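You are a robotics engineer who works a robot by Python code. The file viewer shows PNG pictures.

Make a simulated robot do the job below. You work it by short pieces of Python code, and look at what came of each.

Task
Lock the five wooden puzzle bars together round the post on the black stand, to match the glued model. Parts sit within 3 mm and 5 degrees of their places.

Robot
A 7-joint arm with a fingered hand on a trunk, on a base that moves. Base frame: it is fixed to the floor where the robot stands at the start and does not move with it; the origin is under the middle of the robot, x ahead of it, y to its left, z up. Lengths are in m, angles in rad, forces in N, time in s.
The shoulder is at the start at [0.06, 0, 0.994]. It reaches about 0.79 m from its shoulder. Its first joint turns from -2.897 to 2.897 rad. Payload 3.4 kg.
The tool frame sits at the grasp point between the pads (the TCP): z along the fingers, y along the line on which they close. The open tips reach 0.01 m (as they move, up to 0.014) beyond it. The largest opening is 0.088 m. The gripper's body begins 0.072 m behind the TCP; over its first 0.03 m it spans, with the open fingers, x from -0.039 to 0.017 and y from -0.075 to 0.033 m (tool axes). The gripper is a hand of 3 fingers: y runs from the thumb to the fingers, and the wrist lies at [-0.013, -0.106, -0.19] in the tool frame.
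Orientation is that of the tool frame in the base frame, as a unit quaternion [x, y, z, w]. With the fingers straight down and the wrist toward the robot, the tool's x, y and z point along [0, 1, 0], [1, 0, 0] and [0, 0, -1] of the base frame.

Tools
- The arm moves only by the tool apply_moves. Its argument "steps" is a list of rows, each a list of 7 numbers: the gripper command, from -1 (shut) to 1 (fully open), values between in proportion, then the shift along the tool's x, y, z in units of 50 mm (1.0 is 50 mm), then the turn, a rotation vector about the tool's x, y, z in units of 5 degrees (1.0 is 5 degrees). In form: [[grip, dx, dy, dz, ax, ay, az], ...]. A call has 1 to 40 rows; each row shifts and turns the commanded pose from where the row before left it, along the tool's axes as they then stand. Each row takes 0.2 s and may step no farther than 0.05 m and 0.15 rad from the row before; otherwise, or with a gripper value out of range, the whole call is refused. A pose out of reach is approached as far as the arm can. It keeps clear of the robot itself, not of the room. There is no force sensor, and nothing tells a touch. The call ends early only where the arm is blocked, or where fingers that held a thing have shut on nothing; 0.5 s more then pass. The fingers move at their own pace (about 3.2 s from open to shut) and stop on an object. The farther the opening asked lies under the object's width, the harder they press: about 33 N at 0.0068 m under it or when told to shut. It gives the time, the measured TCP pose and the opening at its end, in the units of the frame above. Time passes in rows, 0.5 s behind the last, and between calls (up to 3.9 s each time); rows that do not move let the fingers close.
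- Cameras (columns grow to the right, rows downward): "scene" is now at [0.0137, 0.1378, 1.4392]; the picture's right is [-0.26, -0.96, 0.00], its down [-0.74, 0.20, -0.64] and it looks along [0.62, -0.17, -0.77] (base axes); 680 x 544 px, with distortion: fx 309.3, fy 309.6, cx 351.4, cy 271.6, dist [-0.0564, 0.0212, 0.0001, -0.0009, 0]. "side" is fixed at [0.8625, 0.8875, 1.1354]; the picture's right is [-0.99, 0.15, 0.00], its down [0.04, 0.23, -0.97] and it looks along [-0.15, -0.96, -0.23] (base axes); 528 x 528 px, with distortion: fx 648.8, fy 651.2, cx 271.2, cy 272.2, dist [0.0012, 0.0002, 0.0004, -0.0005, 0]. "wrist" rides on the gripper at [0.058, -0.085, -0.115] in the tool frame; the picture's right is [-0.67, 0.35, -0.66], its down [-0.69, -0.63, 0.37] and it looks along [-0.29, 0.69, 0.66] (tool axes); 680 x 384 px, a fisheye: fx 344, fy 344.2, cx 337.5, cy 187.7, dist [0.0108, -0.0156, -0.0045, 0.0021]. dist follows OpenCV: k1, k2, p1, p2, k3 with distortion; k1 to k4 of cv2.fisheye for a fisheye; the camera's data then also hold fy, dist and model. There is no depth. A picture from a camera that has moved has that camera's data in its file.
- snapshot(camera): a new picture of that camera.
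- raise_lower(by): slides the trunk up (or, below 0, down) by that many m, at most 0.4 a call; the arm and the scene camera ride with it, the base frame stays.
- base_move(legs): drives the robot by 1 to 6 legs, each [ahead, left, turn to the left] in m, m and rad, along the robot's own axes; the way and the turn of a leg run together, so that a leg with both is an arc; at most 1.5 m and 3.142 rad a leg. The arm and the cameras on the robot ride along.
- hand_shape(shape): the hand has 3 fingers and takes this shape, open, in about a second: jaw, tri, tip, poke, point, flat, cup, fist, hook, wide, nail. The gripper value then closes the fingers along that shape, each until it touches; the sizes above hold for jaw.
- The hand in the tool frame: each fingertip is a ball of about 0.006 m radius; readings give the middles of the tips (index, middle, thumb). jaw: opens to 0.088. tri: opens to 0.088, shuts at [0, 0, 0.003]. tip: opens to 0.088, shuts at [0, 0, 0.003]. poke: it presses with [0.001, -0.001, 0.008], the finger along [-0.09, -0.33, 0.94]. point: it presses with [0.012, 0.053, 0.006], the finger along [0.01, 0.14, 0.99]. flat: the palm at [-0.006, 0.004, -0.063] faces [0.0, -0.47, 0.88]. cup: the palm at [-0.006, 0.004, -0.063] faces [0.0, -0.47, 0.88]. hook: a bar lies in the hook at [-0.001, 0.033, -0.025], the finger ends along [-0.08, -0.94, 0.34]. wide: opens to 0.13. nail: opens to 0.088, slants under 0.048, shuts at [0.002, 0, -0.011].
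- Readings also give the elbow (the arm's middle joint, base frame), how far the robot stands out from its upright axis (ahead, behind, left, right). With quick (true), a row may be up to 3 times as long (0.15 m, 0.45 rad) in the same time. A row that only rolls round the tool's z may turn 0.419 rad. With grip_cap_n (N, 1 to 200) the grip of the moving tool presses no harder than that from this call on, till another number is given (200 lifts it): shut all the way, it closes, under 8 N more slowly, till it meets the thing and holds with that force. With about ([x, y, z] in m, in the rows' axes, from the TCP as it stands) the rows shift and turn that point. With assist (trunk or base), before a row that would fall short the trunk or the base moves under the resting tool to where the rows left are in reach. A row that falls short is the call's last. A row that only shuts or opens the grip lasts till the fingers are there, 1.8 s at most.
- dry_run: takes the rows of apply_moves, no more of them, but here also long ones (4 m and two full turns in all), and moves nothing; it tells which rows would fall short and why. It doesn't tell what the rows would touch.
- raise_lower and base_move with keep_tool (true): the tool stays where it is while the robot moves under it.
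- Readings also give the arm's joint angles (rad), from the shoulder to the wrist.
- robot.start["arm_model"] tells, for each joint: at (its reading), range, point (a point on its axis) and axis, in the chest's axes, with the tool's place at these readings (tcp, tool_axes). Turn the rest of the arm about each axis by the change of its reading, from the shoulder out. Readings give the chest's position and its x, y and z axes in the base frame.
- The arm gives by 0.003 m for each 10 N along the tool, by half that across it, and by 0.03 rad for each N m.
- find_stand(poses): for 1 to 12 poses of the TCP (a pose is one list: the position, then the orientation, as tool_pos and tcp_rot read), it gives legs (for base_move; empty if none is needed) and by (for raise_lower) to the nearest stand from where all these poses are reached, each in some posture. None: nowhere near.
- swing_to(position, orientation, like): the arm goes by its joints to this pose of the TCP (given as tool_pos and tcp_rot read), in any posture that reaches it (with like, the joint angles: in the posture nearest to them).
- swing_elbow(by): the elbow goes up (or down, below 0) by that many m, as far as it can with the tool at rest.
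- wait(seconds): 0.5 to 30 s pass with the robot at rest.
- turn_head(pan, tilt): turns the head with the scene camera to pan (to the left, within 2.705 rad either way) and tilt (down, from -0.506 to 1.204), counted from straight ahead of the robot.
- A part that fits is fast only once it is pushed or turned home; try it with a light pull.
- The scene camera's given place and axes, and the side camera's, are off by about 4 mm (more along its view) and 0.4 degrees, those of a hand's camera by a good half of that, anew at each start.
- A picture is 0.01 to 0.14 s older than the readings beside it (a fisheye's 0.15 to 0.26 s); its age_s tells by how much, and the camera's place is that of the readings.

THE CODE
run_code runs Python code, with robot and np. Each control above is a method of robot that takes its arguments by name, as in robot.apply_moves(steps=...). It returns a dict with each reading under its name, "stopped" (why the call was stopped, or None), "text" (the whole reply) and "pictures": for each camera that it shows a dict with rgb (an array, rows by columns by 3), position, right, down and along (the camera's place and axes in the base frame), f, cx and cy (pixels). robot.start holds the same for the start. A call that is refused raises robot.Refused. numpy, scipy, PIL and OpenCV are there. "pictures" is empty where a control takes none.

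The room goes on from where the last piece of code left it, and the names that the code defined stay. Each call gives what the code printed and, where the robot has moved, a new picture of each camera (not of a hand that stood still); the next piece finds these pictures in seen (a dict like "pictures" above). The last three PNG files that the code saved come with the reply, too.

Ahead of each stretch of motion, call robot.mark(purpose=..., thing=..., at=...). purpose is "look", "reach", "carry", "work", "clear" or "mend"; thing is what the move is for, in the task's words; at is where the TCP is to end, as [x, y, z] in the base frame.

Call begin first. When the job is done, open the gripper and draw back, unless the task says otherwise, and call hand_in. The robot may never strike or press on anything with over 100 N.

Request:
begin()

```text
The code runs in /workdir/runs/start0.
t: 0.0
tool_pos: [0.3292, -0.1813, 1.0514]
tcp_rot: [0.707, 0.707, 0.001, 0.001]
finger_gap: 0.0876
shape: jaw
fingertips: [[0.0053, 0.0486, 0.0021], [-0.0086, 0.0503, 0.0025], [-0.0005, -0.0498, 0.0004]]
joint angles: [-0.14, -0.532, -0.726, 2.061, 0.012, 0.944, -0.616]
elbow: [-0.043, -0.0399, 1.2342]
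trunk travel left (down, up): [-0.467, 0.123]
robot x, y, heading: [-0.002, 0.002, 0.002]
stands out: [0.393, 0.245, 0.239, 0.245]
chest position: [-0.0007, 0.0002, 0.9934]
chest axes: [[1.0, 0.0, 0.0009], [0.0, 1.0, -0.0002], [-0.0009, 0.0002, 1.0]]
head pan, tilt: [-0.267, 0.874]
at 0 s; pictures: scene, wrist, side
```

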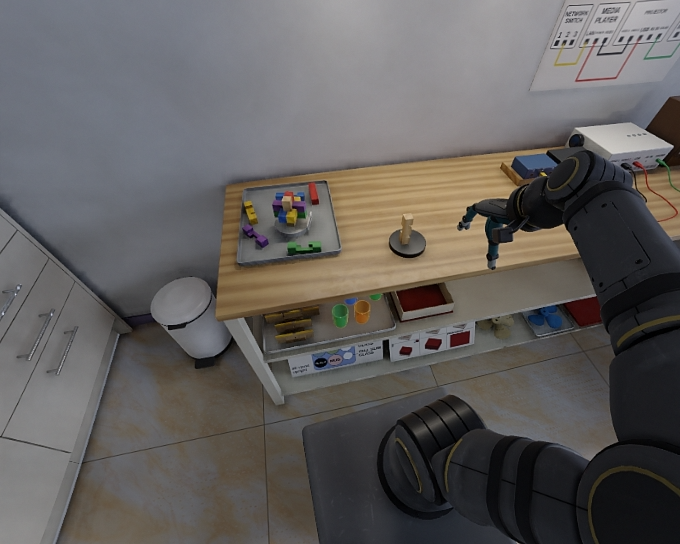

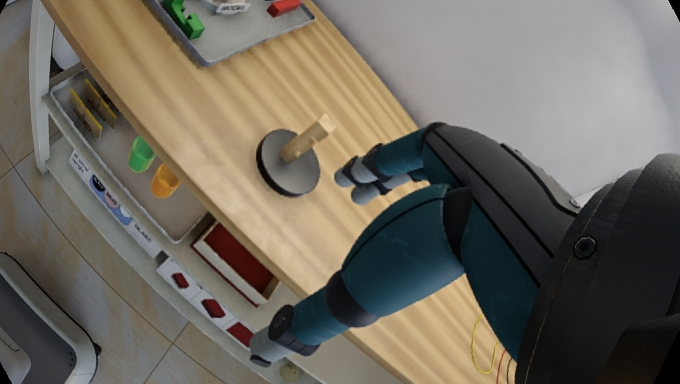

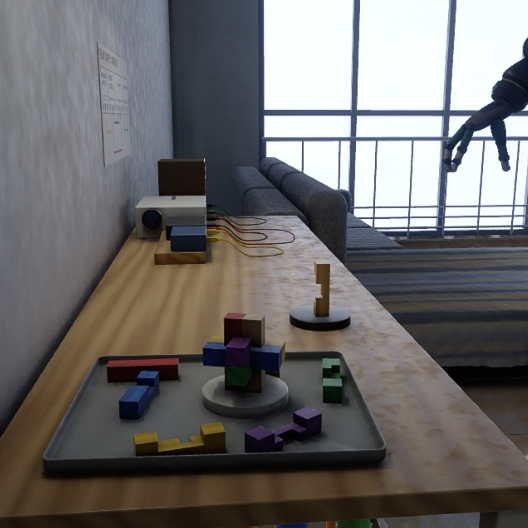

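```python
import numpy as np, cv2, json
from PIL import Image
S=robot.start
print(S.keys())
for k,v in S.items():
    if k not in('pictures',): print(k, v)
for n,p in S['pictures'].items():
    print(n,{k:(v if k!='rgb' else v.shape) for k,v in p.items()})
def crop(p,x0,y0,x1,y1,s,name):
    im=p['rgb'] if isinstance(p,dict) else p
    c=im[y0:y1,x0:x1]
    c=cv2.resize(c,None,fx=s,fy=s,interpolation=cv2.INTER_CUBIC)
    Image.fromarray(c).save(name)
crop(S['pictures']['side'],30,240,400,480,4,'a.png')
crop(S['pictures']['scene'],220,160,440,280,6,'b.png')
```

```text
dict_keys(['stopped', 'text', 't', 'tool_pos', 'tcp_rot', 'finger_gap', 'shape', 'fingertips', 'joint angles', 'elbow', 'trunk travel left (down, up)', 'robot x, y, heading', 'stands out', 'chest position', 'chest axes', 'head pan, tilt', 'pictures', 'arm_model'])
stopped None
text t: 0.0
tool_pos: [0.3292, -0.1813, 1.0514]
tcp_rot: [0.707, 0.707, 0.001, 0.001]
finger_gap: 0.0876
shape: jaw
fingertips: [[0.0053, 0.0486, 0.0021], [-0.0086, 0.0503, 0.0025], [-0.0005, -0.0498, 0.0004]]
joint angles: [-0.14, -0.532, -0.726, 2.061, 0.012, 0.944, -0.616]
elbow: [-0.043, -0.0399, 1.2342]
trunk travel left (down, up): [-0.467, 0.123]
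robot x, y, heading: [-0.002, 0.002, 0.002]
stands out: [0.393, 0.245, 0.239, 0.245]
chest position: [-0.0007, 0.0002, 0.9934]
chest axes: [[1.0, 0.0, 0.0009], [0.0, 1.0, -0.0002], [-0.0009, 0.0002, 1.0]]
head pan, tilt: [-0.267, 0.874]
t 0.0
tool_pos [0.3292, -0.1813, 1.0514]
tcp_rot [0.707, 0.707, 0.001, 0.001]
finger_gap 0.0876
shape jaw
fingertips [[0.0053, 0.0486, 0.0021], [-0.0086, 0.0503, 0.0025], [-0.0005, -0.0498, 0.0004]]
joint angles [-0.14, -0.532, -0.726, 2.061, 0.012, 0.944, -0.616]
elbow [-0.043, -0.0399, 1.2342]
trunk travel left (down, up) [-0.467, 0.123]
robot x, y, heading [-0.002, 0.002, 0.002]
stands out [0.393, 0.245, 0.239, 0.245]
chest position [-0.0007, 0.0002, 0.9934]
chest axes [[1.0, 0.0, 0.0009], [0.0, 1.0, -0.0002], [-0.0009, 0.0002, 1.0]]
head pan, tilt [-0.267, 0.874]
arm_model {'at': [-0.13875, -0.53215, -0.72536, 2.06123, 0.01204, 0.9437, -0.61628], 'range': [[-2.86234, 2.86234], [-1.46608, 2.05949], [-2.56563, 2.56563], [0.03491, 2.56563], [-2.86234, 2.86234], [-2.00713, 2.00713], [-3.00197, 3.00197]], 'point': [[0.0607, -0.0002, -0.1532], [0.0609, -0.0002, 0.0003], [0.0217, -0.0057, 0.0676], [-0.0448, -0.038, 0.2378], [0.0394, -0.0958, 0.2628], [0.2255, -0.1946, 0.2476], [0.2675, -0.1946, 0.1916]], 'axis': [[-0.0009, 0.0002, -1.0], [-0.1383, 0.9904, 0.0004], [-0.5018, -0.0704, 0.8621], [0.463, 0.82, 0.3365], [0.8809, -0.4679, -0.0719], [0.4618, 0.816, 0.3477], [0.6011, 0.0003, -0.7991]], 'slides': [False, False, False, False, False, False, False], 'tcp': [0.3312, -0.1819, 0.0577], 'tool_axes': [[-0.0002, 1.0, 0.0003], [1.0, 0.0002, -0.0008], [-0.0008, 0.0003, -1.0]]}
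scene {'position': array([0.0137, 0.1378, 1.4392]), 'right': array([-0.2636, -0.9646,  0.    ]), 'down': array([-0.7398,  0.2022, -0.6417]), 'along': array([ 0.619 , -0.1692, -0.767 ]), 'f': 309.3, 'cx': 351.4, 'cy': 271.6, 'fy': 309.6, 'dist': array([-0.0564,  0.0212,  0.0001, -0.0009,  0.    ]), 'model': 'radial', 'age_s': 0.019, 'rgb': (544, 680, 3)}
wrist {'position': array([ 0.2449, -0.1211,  1.1664]), 'right': array([ 0.3478, -0.6702,  0.6556]), 'down': array([-0.6286, -0.6855, -0.3672]), 'along': array([ 0.6956, -0.2845, -0.6598]), 'f': 344.0, 'cx': 337.5, 'cy': 187.7, 'fy': 344.2, 'dist': array([ 0.0108, -0.0156, -0.0045,  0.0021]), 'model': 'fisheye', 'age_s': 0.207, 'rgb': (384, 680, 3)}
side {'position': array([0.8625, 0.8875, 1.1354]), 'right': array([-0.9882,  0.1533,  0.    ]), 'down': array([ 0.0355,  0.229 , -0.9728]), 'along': array([-0.1491, -0.9613, -0.2318]), 'f': 648.8, 'cx': 271.2, 'cy': 272.2, 'fy': 651.2, 'dist': array([ 0.0012,  0.0002,  0.0004, -0.0005,  0.    ]), 'model': 'radial', 'age_s': 0.026, 'rgb': (528, 528, 3)}
at 0 s; pictures: a.png, b.png
```

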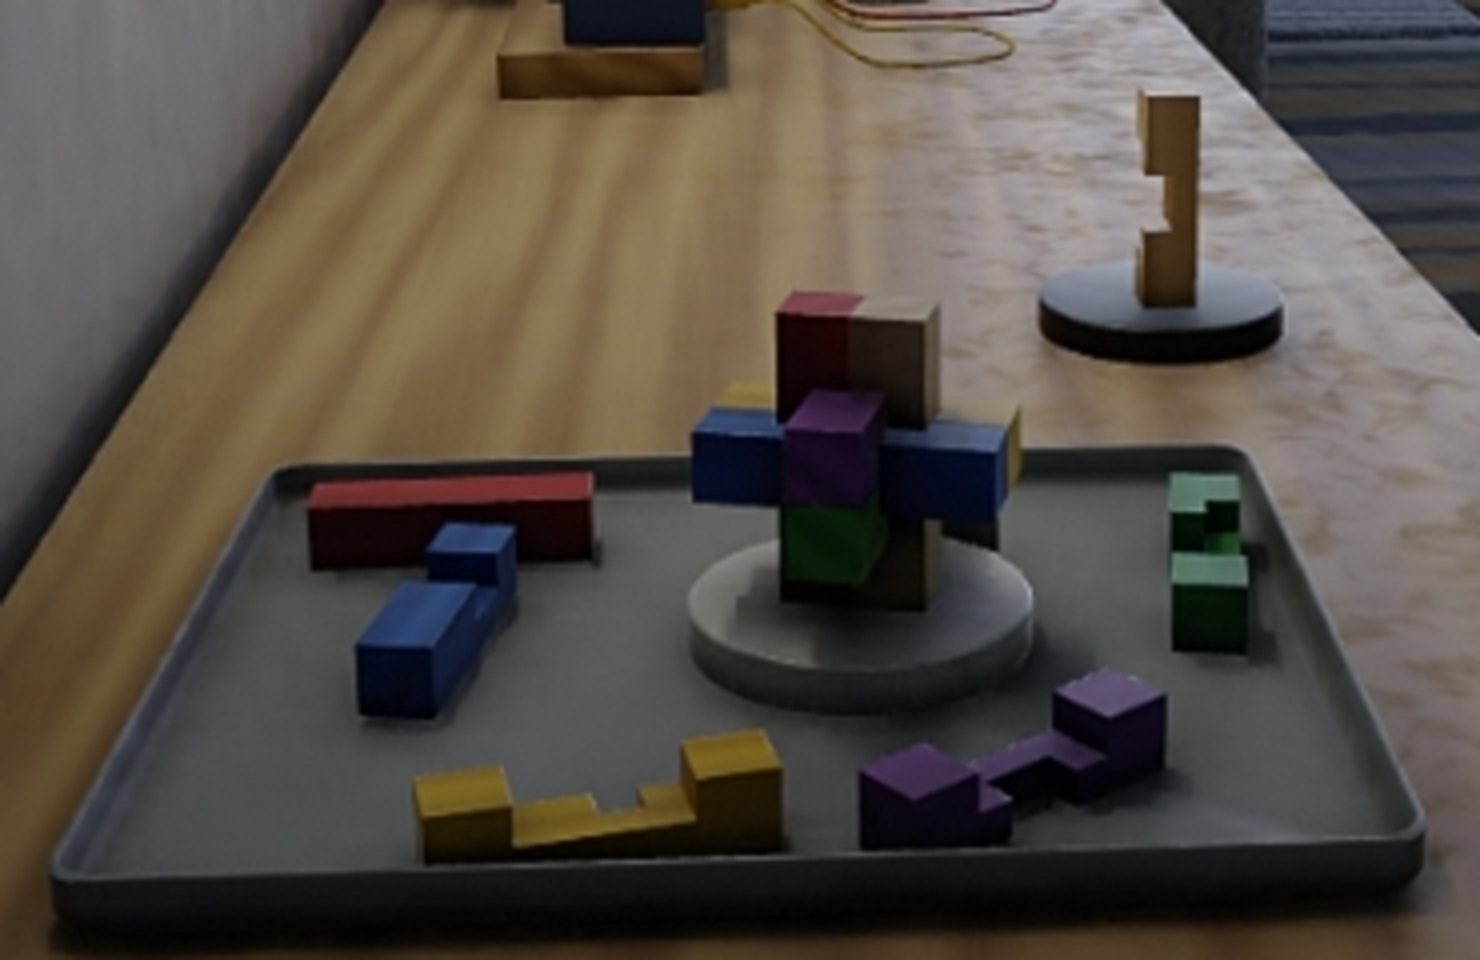

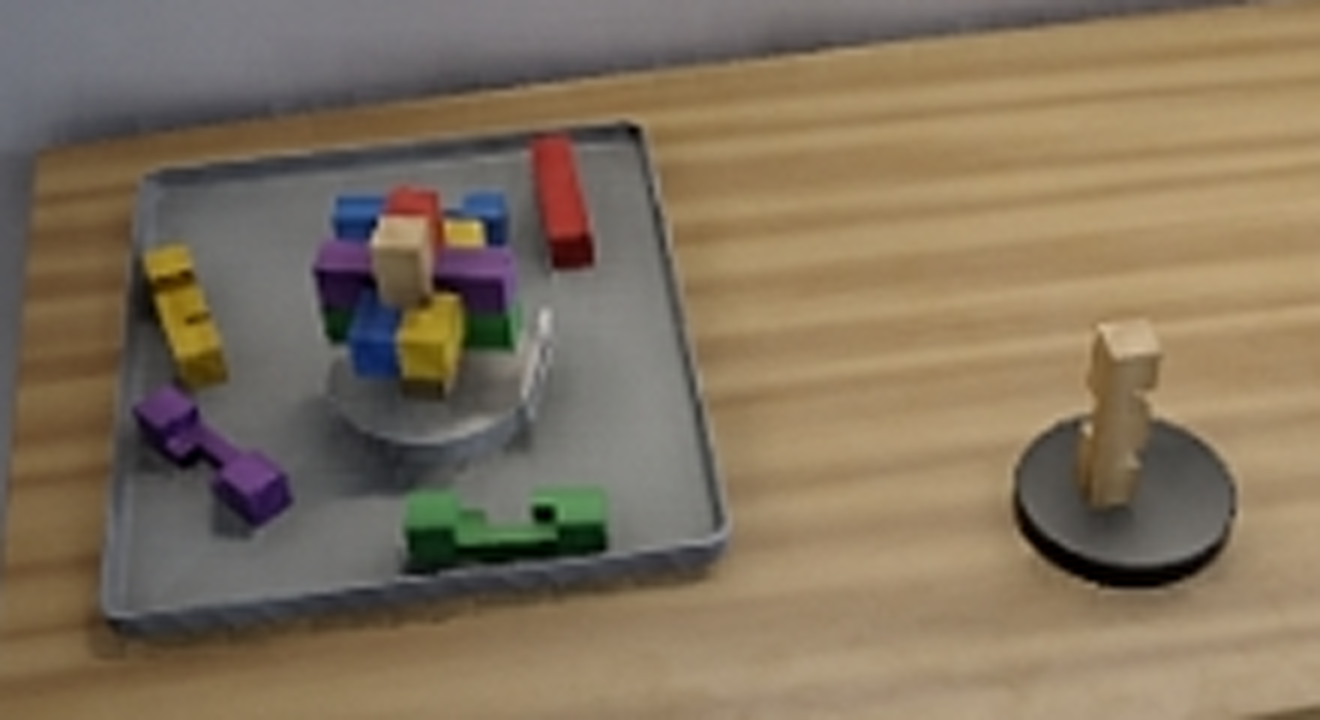

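```python
from scipy.spatial.transform import Rotation as Rot
from scipy.optimize import least_squares
def camR(p): # columns right,down,along
    M=np.stack([p['right'],p['down'],p['along']],1).astype(float)
    u,s,vt=np.linalg.svd(M); return u@vt
def camK(p): return np.array([[p['f'],0,p['cx']],[0,p['fy'],p['cy']],[0,0,1.]])
def projc(p,Xc):
    Xc=np.atleast_2d(Xc); d=p['dist']
    if p['model']=='fisheye':
        r=np.hypot(Xc[:,0],Xc[:,1]); th=np.arctan2(r,Xc[:,2])
        td=th*(1+d[0]*th**2+d[1]*th**4+d[2]*th**6+d[3]*th**8)
        s=td/np.maximum(r,1e-12)
        return np.stack([p['f']*Xc[:,0]*s+p['cx'],p['fy']*Xc[:,1]*s+p['cy']],1)
    x=Xc[:,0]/Xc[:,2]; y=Xc[:,1]/Xc[:,2]; r2=x*x+y*y
    k=1+d[0]*r2+d[1]*r2**2+d[4]*r2**3
    xd=x*k+2*d[2]*x*y+d[3]*(r2+2*x*x); yd=y*k+d[2]*(r2+2*y*y)+2*d[3]*x*y
    return np.stack([p['f']*xd+p['cx'],p['fy']*yd+p['cy']],1)
def proj(p,X):
    X=np.atleast_2d(np.array(X,float))
    return projc(p,(X-p['position'])@camR(p))
def rayc(p,uv):
    uv=np.array(uv,float).reshape(-1,1,2)
    if p['model']=='fisheye':
        d=p['dist']; x=(uv[:,0,0]-p['cx'])/p['f']; y=(uv[:,0,1]-p['cy'])/p['fy']
        td=np.hypot(x,y); th=td.copy()
        for i in range(20):
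            th=th-(th*(1+d[0]*th**2+d[1]*th**4+d[2]*th**6+d[3]*th**8)-td)/(1+3*d[0]*th**2+5*d[1]*th**4+7*d[2]*th**6+9*d[3]*th**8)
        s=np.sin(th)/np.maximum(td,1e-12)
        return np.stack([x*s,y*s,np.cos(th)],1)
    n=cv2.undistortPointsIter(uv,camK(p),np.array(p['dist']),None,None,(3,50,1e-9)).reshape(-1,2)
    v=np.c_[n,np.ones(len(n))]; return v/np.linalg.norm(v,axis=1,keepdims=True)
def ray(p,uv): return rayc(p,uv)@camR(p).T
def onz(p,uv,z):
    d=ray(p,uv); t=(z-p['position'][2])/d[:,2]; return p['position']+d*t[:,None]
def tri(obs):
    A=np.zeros((3,3));b=np.zeros(3)
    for p,uv in obs:
        d=ray(p,uv)[0]; M=np.eye(3)-np.outer(d,d); A+=M; b+=M@p['position']
    X=np.linalg.solve(A,b)
    return X,[np.round(proj(p,X)[0]-np.array(uv),1) for p,uv in obs]
np.set_printoptions(precision=4,suppress=True,linewidth=160)
P0=S['pictures']; sc=P0['scene']; sd=P0['side']; wr=P0['wrist']
def U(x0,y0,s): return lambda u,v:((u+.5)/s-.5+x0,(v+.5)/s-.5+y0)
a=U(30,240,4); b=U(220,160,6)
print('post top',tri([(sd,a(1168,93)),(sc,b(1128,338)),(wr,(328,123))]))
print('model top',tri([(sd,a(893,310)),(sc,b(403,232))]))
print('red end',tri([(sd,a(593,485)),(sc,b(570,236))]))
print('red end2',tri([(sd,a(312,494)),(sc,b(548,137))]))
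print('tray corner',tri([(sd,a(1240,448)),(sc,b(724,540)),(wr,(205,66))]))
print('tray corner',tri([(sd,a(1420,830)),(sc,b(106,615))]))
print('tray corner',tri([(sd,a(58,872)),(sc,b(145,176))]))
print('tray corner',tri([(sd,a(278,468)),(sc,b(636,123))]))
crop(wr,130,0,400,220,5,'a.png')
crop(sd,280,250,360,340,12,'b.png')
```

```text
post top (array([ 0.608, -0.183,  0.891]), [array([ 0. , -0.2]), array([-0.4, -0.2]), array([-0.1,  0.9])])
model top (array([0.7671, 0.1247, 0.8953]), [array([0. , 0.1]), array([ 0., -0.])])
red end (array([0.8602, 0.0333, 0.8081]), [array([0.3, 0.4]), array([ 0. , -0.2])])
red end2 (array([0.9554, 0.0283, 0.809 ]), [array([0.1, 0.2]), array([ 0. , -0.1])])
tray corner (array([0.6204, 0.0039, 0.7953]), [array([1.4, 1.6]), array([0.5, 0.3]), array([ 1.9, -1.7])])
tray corner (array([0.649 , 0.2939, 0.7992]), [array([1. , 0.8]), array([ 0.2, -0.4])])
tray corner (array([0.9979, 0.2617, 0.7991]), [array([0.7, 1.1]), array([ 0. , -0.4])])
tray corner (array([ 0.9727, -0.0276,  0.798 ]), [array([0.3, 0.4]), array([ 0. , -0.2])])
at 0 s; pictures: a.png, b.png
```

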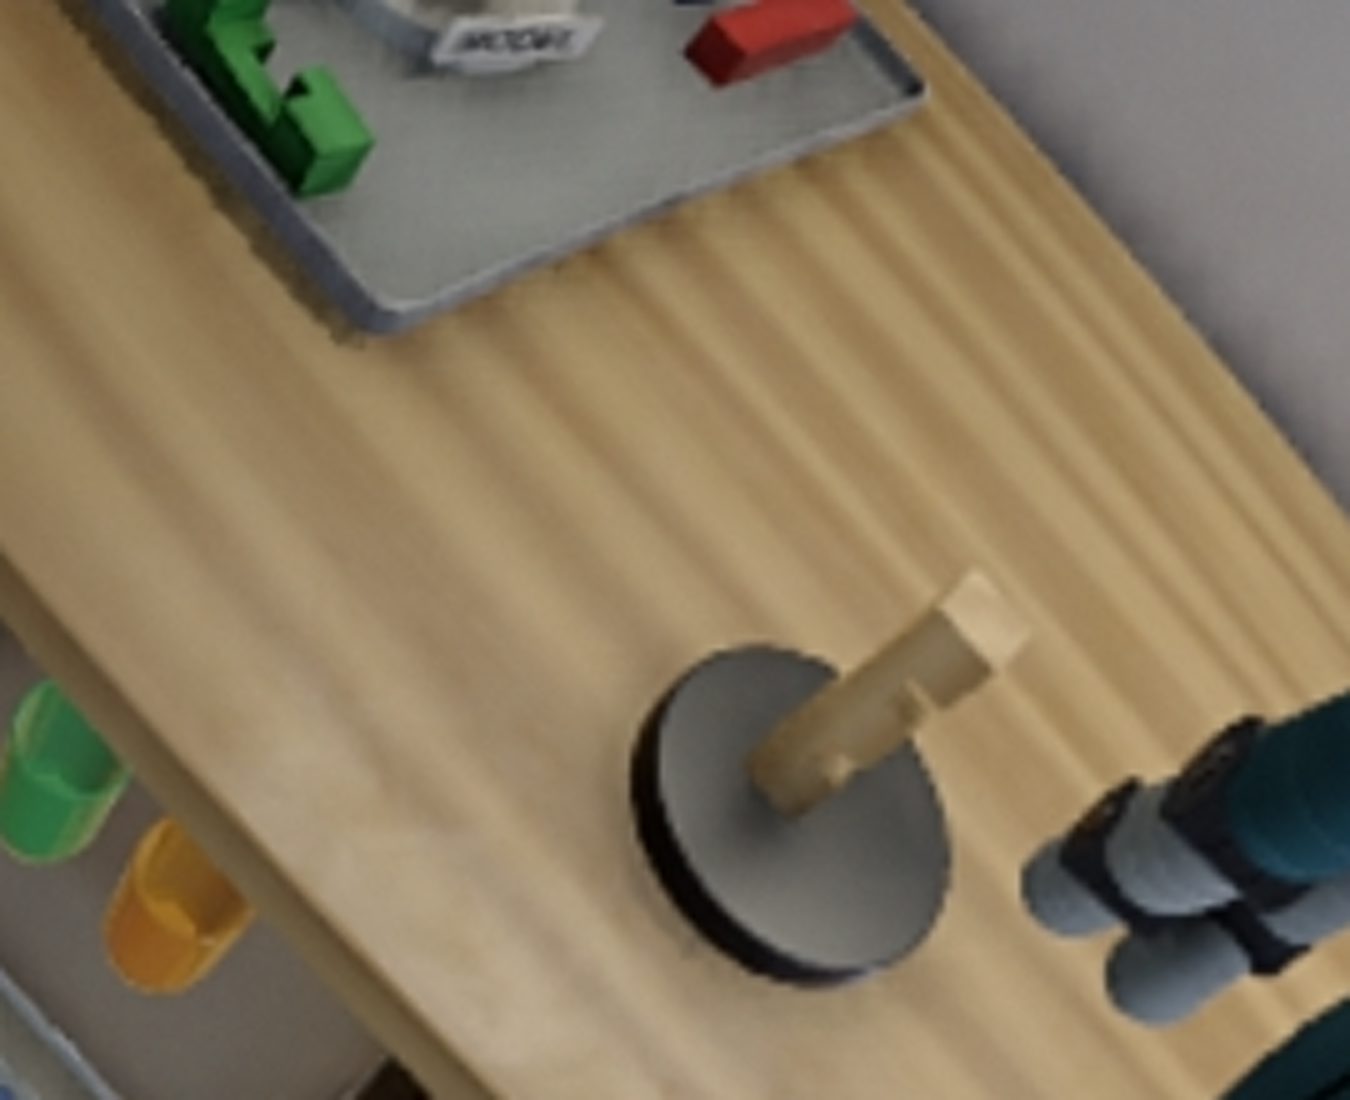

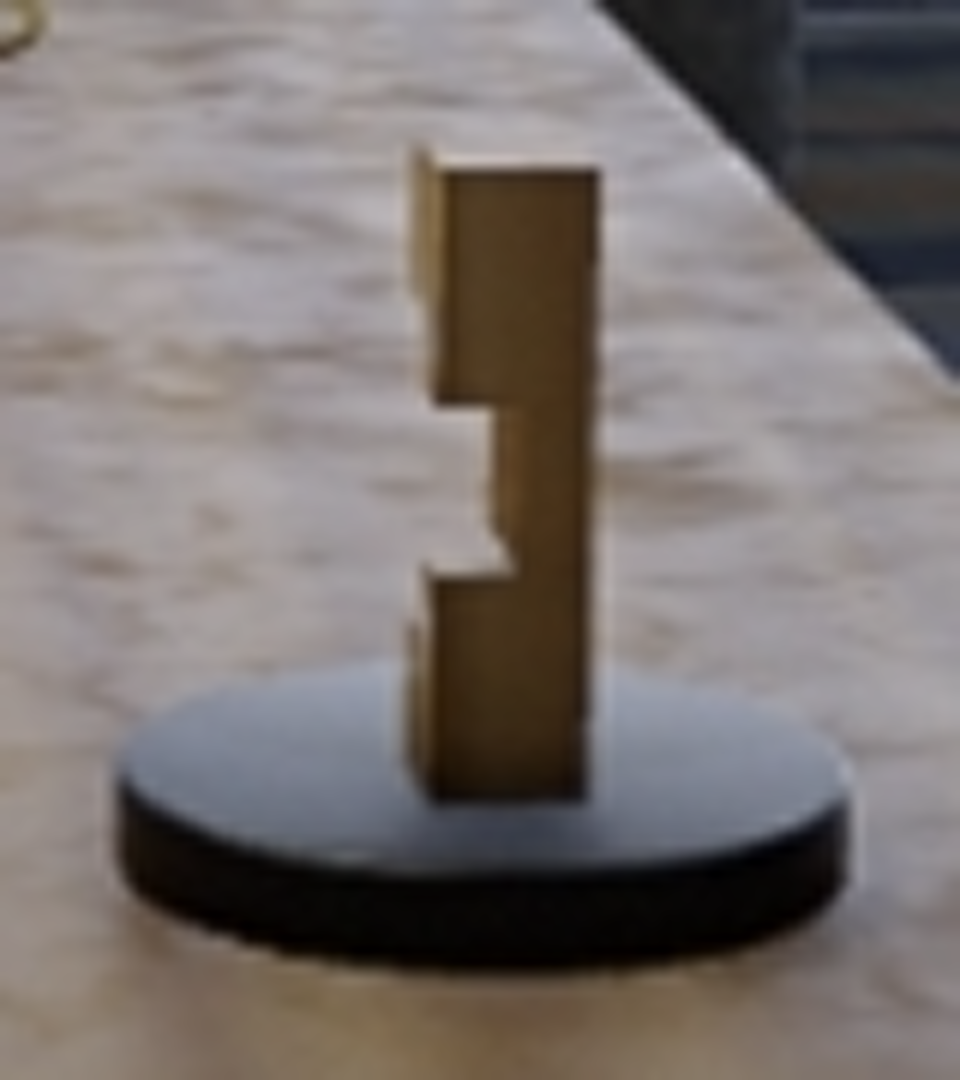

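```python
def gam(im,g=0.6): return (255*(im/255.)**g).astype(np.uint8)
def tile(items,name,cols=2,size=(700,500),g=0.65):
    ims=[]
    for p,(x0,y0,x1,y1) in items:
        im=p['rgb'] if isinstance(p,dict) else p
        c=gam(im[y0:y1,x0:x1],g); s=min(size[0]/c.shape[1],size[1]/c.shape[0])
        c=cv2.resize(c,None,fx=s,fy=s,interpolation=cv2.INTER_CUBIC)
        o=np.zeros((size[1],size[0],3),np.uint8); o[:c.shape[0],:c.shape[1]]=c[:size[1],:size[0]]; ims.append(o)
    while len(ims)%cols: ims.append(np.zeros_like(ims[0]))
    Image.fromarray(np.vstack([np.hstack(ims[i:i+cols]) for i in range(0,len(ims),cols)])).save(name)
tile([(sd,(100,362,184,422)),(sd,(290,350,374,410)),(sd,(128,400,233,475)),(sd,(240,398,324,458))],'a.png')
tile([(sc,(238,196,273,228)),(sc,(238,220,273,252)),(sc,(283,234,325,264)),(wr,(150,0,220,50)),(sc,(268,185,316,235)),(sd,(195,305,295,405))],'b.png',cols=3,size=(500,500),g=0.8)
print(onz(sc,[(216,319),(400,288),(577,256),(226,184),(500,153)],0.78))
for z in (0.1,0.2,0.3): print(z,onz(sc,[(303,428),(440,387)],z))
print(onz(sc,[(280,405)],0))
import os; print(os.cpu_count())
try:
    import numba; print('numba')
except Exception as e: print(e)
```

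```text
[[ 0.4864  0.3575  0.78  ]
 [ 0.4566 -0.1176  0.78  ]
 [ 0.4267 -0.6734  0.78  ]
 [ 1.0752  0.3284  0.78  ]
 [ 1.0085 -0.7836  0.78  ]]
0.1 [[ 0.358   0.2445  0.1   ]
 [ 0.3632 -0.357   0.1   ]]
0.2 [[ 0.3323  0.2365  0.2   ]
 [ 0.3371 -0.32    0.2   ]]
0.3 [[ 0.3066  0.2285  0.3   ]
 [ 0.311  -0.2831  0.3   ]]
[[0.5058 0.336  0.    ]]
2
No module named 'numba'
at 0 s; pictures: a.png, b.png
```

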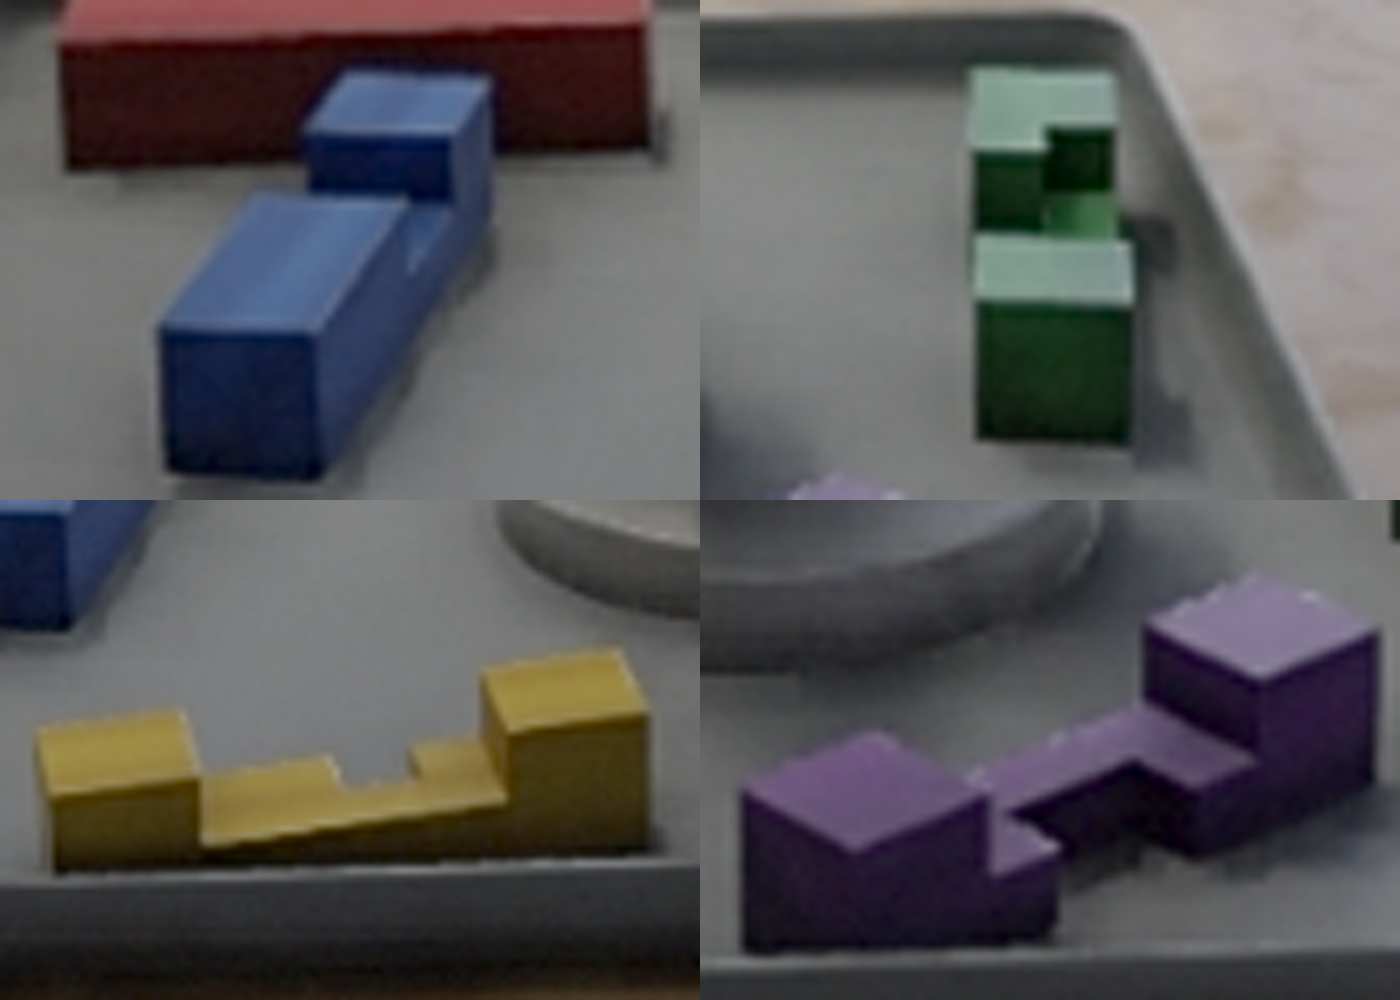

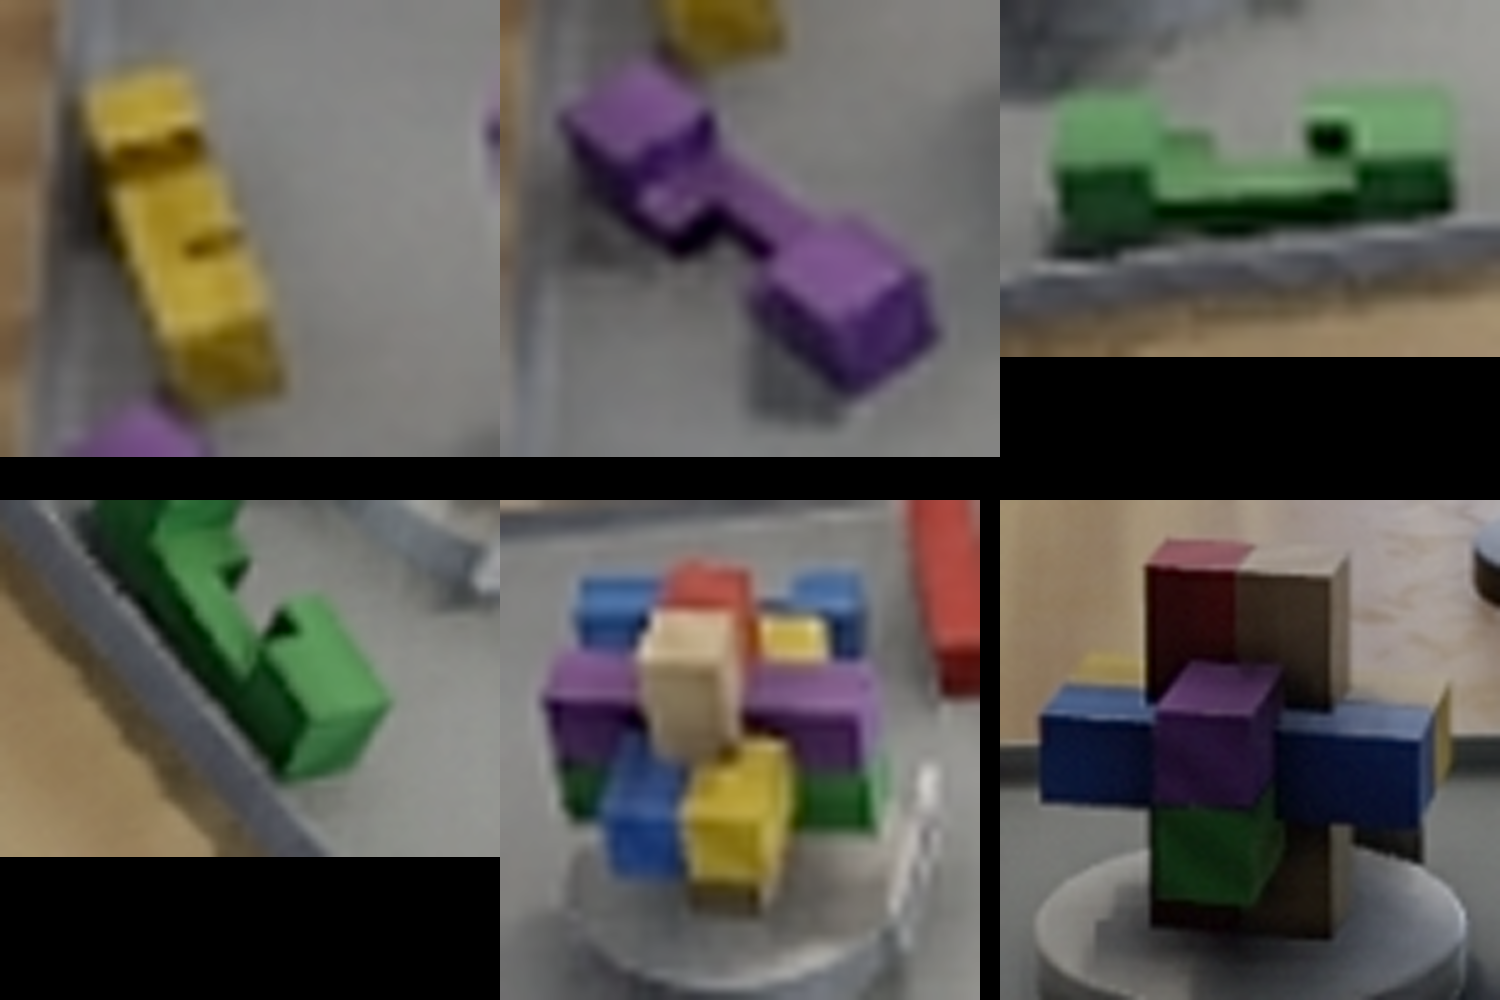

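```python
from scipy.ndimage import map_coordinates, gaussian_filter
A_=(-9,9)
DEF={'post':([(-2,0),(-1,1),(-4,4)],[[(-1,9),A_,(1,2)],[(-1,9),A_,(-2,-1)],[A_,(0,9),(-1,1)]]),
'green':([(-1,1),(-4,4),(-2,0)],[[(0,9),(-1,1),A_],[A_,(-1,2),(-1,9)],[(-9,0),(-2,2),(-1,9)]]),
'blue':([(-4,4),(0,2),(-1,1)],[[(0,2),(-9,1),A_]]),
'yellow':([(-4,4),(-2,0),(-1,1)],[[(-2,2),(-1,9),A_],[(0,1),A_,(-9,0)]]),
'purple':([(-1,1),(-4,4),(0,2)],[[A_,(-2,2),(-9,1)],[(0,9),(-1,1),A_]]),
'red':([(0,2),(-1,1),(-4,4)],[])}
GEO=dict(u=0.012,L=0.048,s=0.0,c=0.0004)
def gvec(g=None):
    g=g or GEO; return np.array([g['u'],g['L'],g['s'],g['c']])
class Piece:
    # every coordinate is linear in (u,L,s,c)
    def __init__(s,name):
        bar,cuts=DEF[name]; s.name=name; g0=np.array([.012,.048,0.0001,.0004]); s.co=[]
        def bc(v,sg): return np.array([0,np.sign(v),0,0.]) if abs(v)==4 else np.array([v,0,-sg,0.])
        for a in range(3):
            l=[bc(bar[a][0],-1),bc(bar[a][1],1)]
            for c in cuts:
                for v,sg in zip(c[a],(-1,1)):
                    if abs(v)<9: l.append(np.array([v,0,0,sg*1.]))
            l=np.unique(np.array(l),axis=0); s.co.append(l[np.argsort(l@g0)])
        mid=[((c@g0)[1:]+(c@g0)[:-1])/2 for c in s.co]
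        G=np.meshgrid(*mid,indexing='ij'); occ=np.ones(G[0].shape,bool)
        for c in cuts:
            m=np.ones_like(occ)
            for a in range(3): m&=(G[a]>c[a][0]*.012-.0004)&(G[a]<c[a][1]*.012+.0004)
            occ&=~m
        s.occ=occ; s.bx=np.array([[[s.co[a][i[a]+k] for a in range(3)] for k in (0,1)] for i in np.argwhere(occ)])
        O=np.pad(occ,1); E=[]
        for a in range(3):
            b,c=[(1,2),(0,2),(0,1)][a]; Ot=np.transpose(O,(a,b,c))
            for j in range(len(s.co[b])):
                for k in range(len(s.co[c])):
                    prev=None
                    for i in range(len(s.co[a])-1):
                        q=Ot[i+1,j:j+2,k:k+2]; n=q.sum(); key=tuple(q.ravel())
                        if n in(1,3):
                            p0=np.zeros((3,4));p0[a]=s.co[a][i];p0[b]=s.co[b][j];p0[c]=s.co[c][k]; p1=p0.copy();p1[a]=s.co[a][i+1]
                            if prev==key: E[-1][1]=p1
                            else: E.append([p0,p1,n])
                            prev=key
                        else: prev=None
        s.E=np.array([[e[0],e[1]] for e in E]); s.conv=np.array([e[2]==1 for e in E])
        s.cen=np.array([np.mean(b) for b in bar])
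    def boxes(s,g=None): return s.bx@gvec(g)
    def samples(s,step,margin):
        g=gvec(); P=[];D=[];I=[]
        for i,e in enumerate(s.E):
            d=(e[1]-e[0])@g; l=np.linalg.norm(d)
            if l<2*margin+1e-4: continue
            n=max(1,int((l-2*margin)/step)+1)
            for t in (np.linspace(margin,l-margin,n)/l if n>1 else [.5]): P.append(e[0]+t*(e[1]-e[0])); D.append(d/l); I.append(i)
        return np.array(P),np.array(D),np.array(I)
PC={n:Piece(n) for n in DEF}
def T_(R=None,t=(0,0,0)):
    T=np.eye(4); T[:3,3]=t
    if R is not None: T[:3,:3]=R
    return T
def ap(T,X): return np.asarray(X)@T[:3,:3].T+T[:3,3]
inv=np.linalg.inv
def Rz(d): return Rot.from_euler('z',d,degrees=True).as_matrix()
def Rx(d): return Rot.from_euler('x',d,degrees=True).as_matrix()
def Ry(d): return Rot.from_euler('y',d,degrees=True).as_matrix()
def cen(n): return PC[n].cen*GEO['u']
def place(n,R,c): return T_(R,np.array(c)-R@cen(n))
def visible(cam,X,objs,eps=0.00008):
    vis=np.ones(len(X),bool)
    for n,T in objs:
        Ti=inv(T); o=ap(Ti,X); d=ap(Ti,cam)-o; d=np.where(abs(d)<1e-12,1e-12,d)
        B=PC[n].boxes()
        dn=d/np.linalg.norm(d,axis=1,keepdims=True); o=o+dn*eps
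        t0=(B[None,:,0]-o[:,None])/d[:,None]; t1=(B[None,:,1]-o[:,None])/d[:,None]
        tn=np.minimum(t0,t1).max(2); tf=np.maximum(t0,t1).min(2)
        vis&=~((tf>np.maximum(tn,0)+1e-7)&(tn<1)).any(1)
    return vis
COL={'post':(255,255,255),'green':(0,255,0),'blue':(0,255,255),'yellow':(255,255,0),'purple':(255,0,255),'red':(255,120,120)}
def overlay(p,objs,box=None,size=(700,500),g=0.75,draw=True,pad=10,focus=None):
    pts=[]
    for n,T in objs:
        P,D,I=PC[n].samples(0.0008,0); X=ap(T,P@gvec()); v=visible(p['position'],X,objs); pts.append((n,proj(p,X[v]) if v.any() else np.zeros((0,2))))
    H,W=p['rgb'].shape[:2]
    if box is None:
        al=np.vstack([q for n,q in pts if focus is None or n in focus]); box=(max(0,int(al[:,0].min())-pad),max(0,int(al[:,1].min())-pad),min(W,int(al[:,0].max())+pad),min(H,int(al[:,1].max())+pad))
    x0,y0,x1,y1=box; o=np.zeros((size[1],size[0],3),np.uint8)
    if x1<=x0 or y1<=y0: return o
    c=gam(p['rgb'][y0:y1,x0:x1],g); s=min(size[0]/c.shape[1],size[1]/c.shape[0])
    c=cv2.resize(c,None,fx=s,fy=s,interpolation=cv2.INTER_CUBIC)
    if draw:
        for n,q in pts:
            for u,v in q: cv2.circle(c,(int(round(((u-x0+.5)*s-.5)*8)),int(round(((v-y0+.5)*s-.5)*8))),5,COL[n],-1,cv2.LINE_AA,3)
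    o[:c.shape[0],:c.shape[1]]=c[:size[1],:size[0]]; return o
def grid(ims,name,cols=2):
    ims=list(ims)
    while len(ims)%cols: ims.append(np.zeros_like(ims[0]))
    Image.fromarray(np.vstack([np.hstack(ims[i:i+cols]) for i in range(0,len(ims),cols)])).save(name)
zt=0.809
def ends(uv1,uv2):
    q=onz(sd,[a(*uv1),a(*uv2)],zt); d=q[1]-q[0]; print(q.mean(0),np.linalg.norm(d),np.degrees(np.arctan2(d[1],d[0]))); return q.mean(0)-[0,0,.012],d/np.linalg.norm(d)
Z=np.array([0,0,1.]); W={}
c,d=ends((1205,486),(1210,570)); W['green']=place('green',np.stack([np.cross(d,Z),d,Z],1),c)
c,d=ends((405,630),(472,538)); W['blue']=place('blue',np.stack([d,Z,np.cross(d,Z)],1),c)
c,d=ends((462,792),(730,752)); W['yellow']=place('yellow',np.stack([d,Z,np.cross(d,Z)],1),c)
c,d=ends((1110,692),(920,770)); W['purple']=place('purple',np.stack([np.cross(d,-Z),d,-Z],1),c)
c,d=ends((345,494),(558,487)); W['red']=place('red',np.stack([Z,np.cross(d,Z),d],1),c)
W['post']=place('post',Rz(-95),(0.608,-0.183,0.843))
grid([overlay(sd,[(n,W[n])],size=(500,450)) for n in W],'a.png',3)
grid([overlay(sc,[(n,W[n])],size=(500,450)) for n in W],'b.png',3)
```

```text
[0.66   0.1032 0.809 ] 0.07305739478901427 77.31132295668843
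[0.9093 0.1108 0.809 ] 0.07203634250177919 -104.26328464563379
[0.8623 0.2455 0.809 ] 0.07196470070234333 -170.61037662054497
[0.7474 0.2387 0.809 ] 0.07105653353720878 32.58358511731551
[0.9085 0.0318 0.809 ] 0.07213256254557754 176.32545611209835
at 0 s; pictures: a.png, b.png
```

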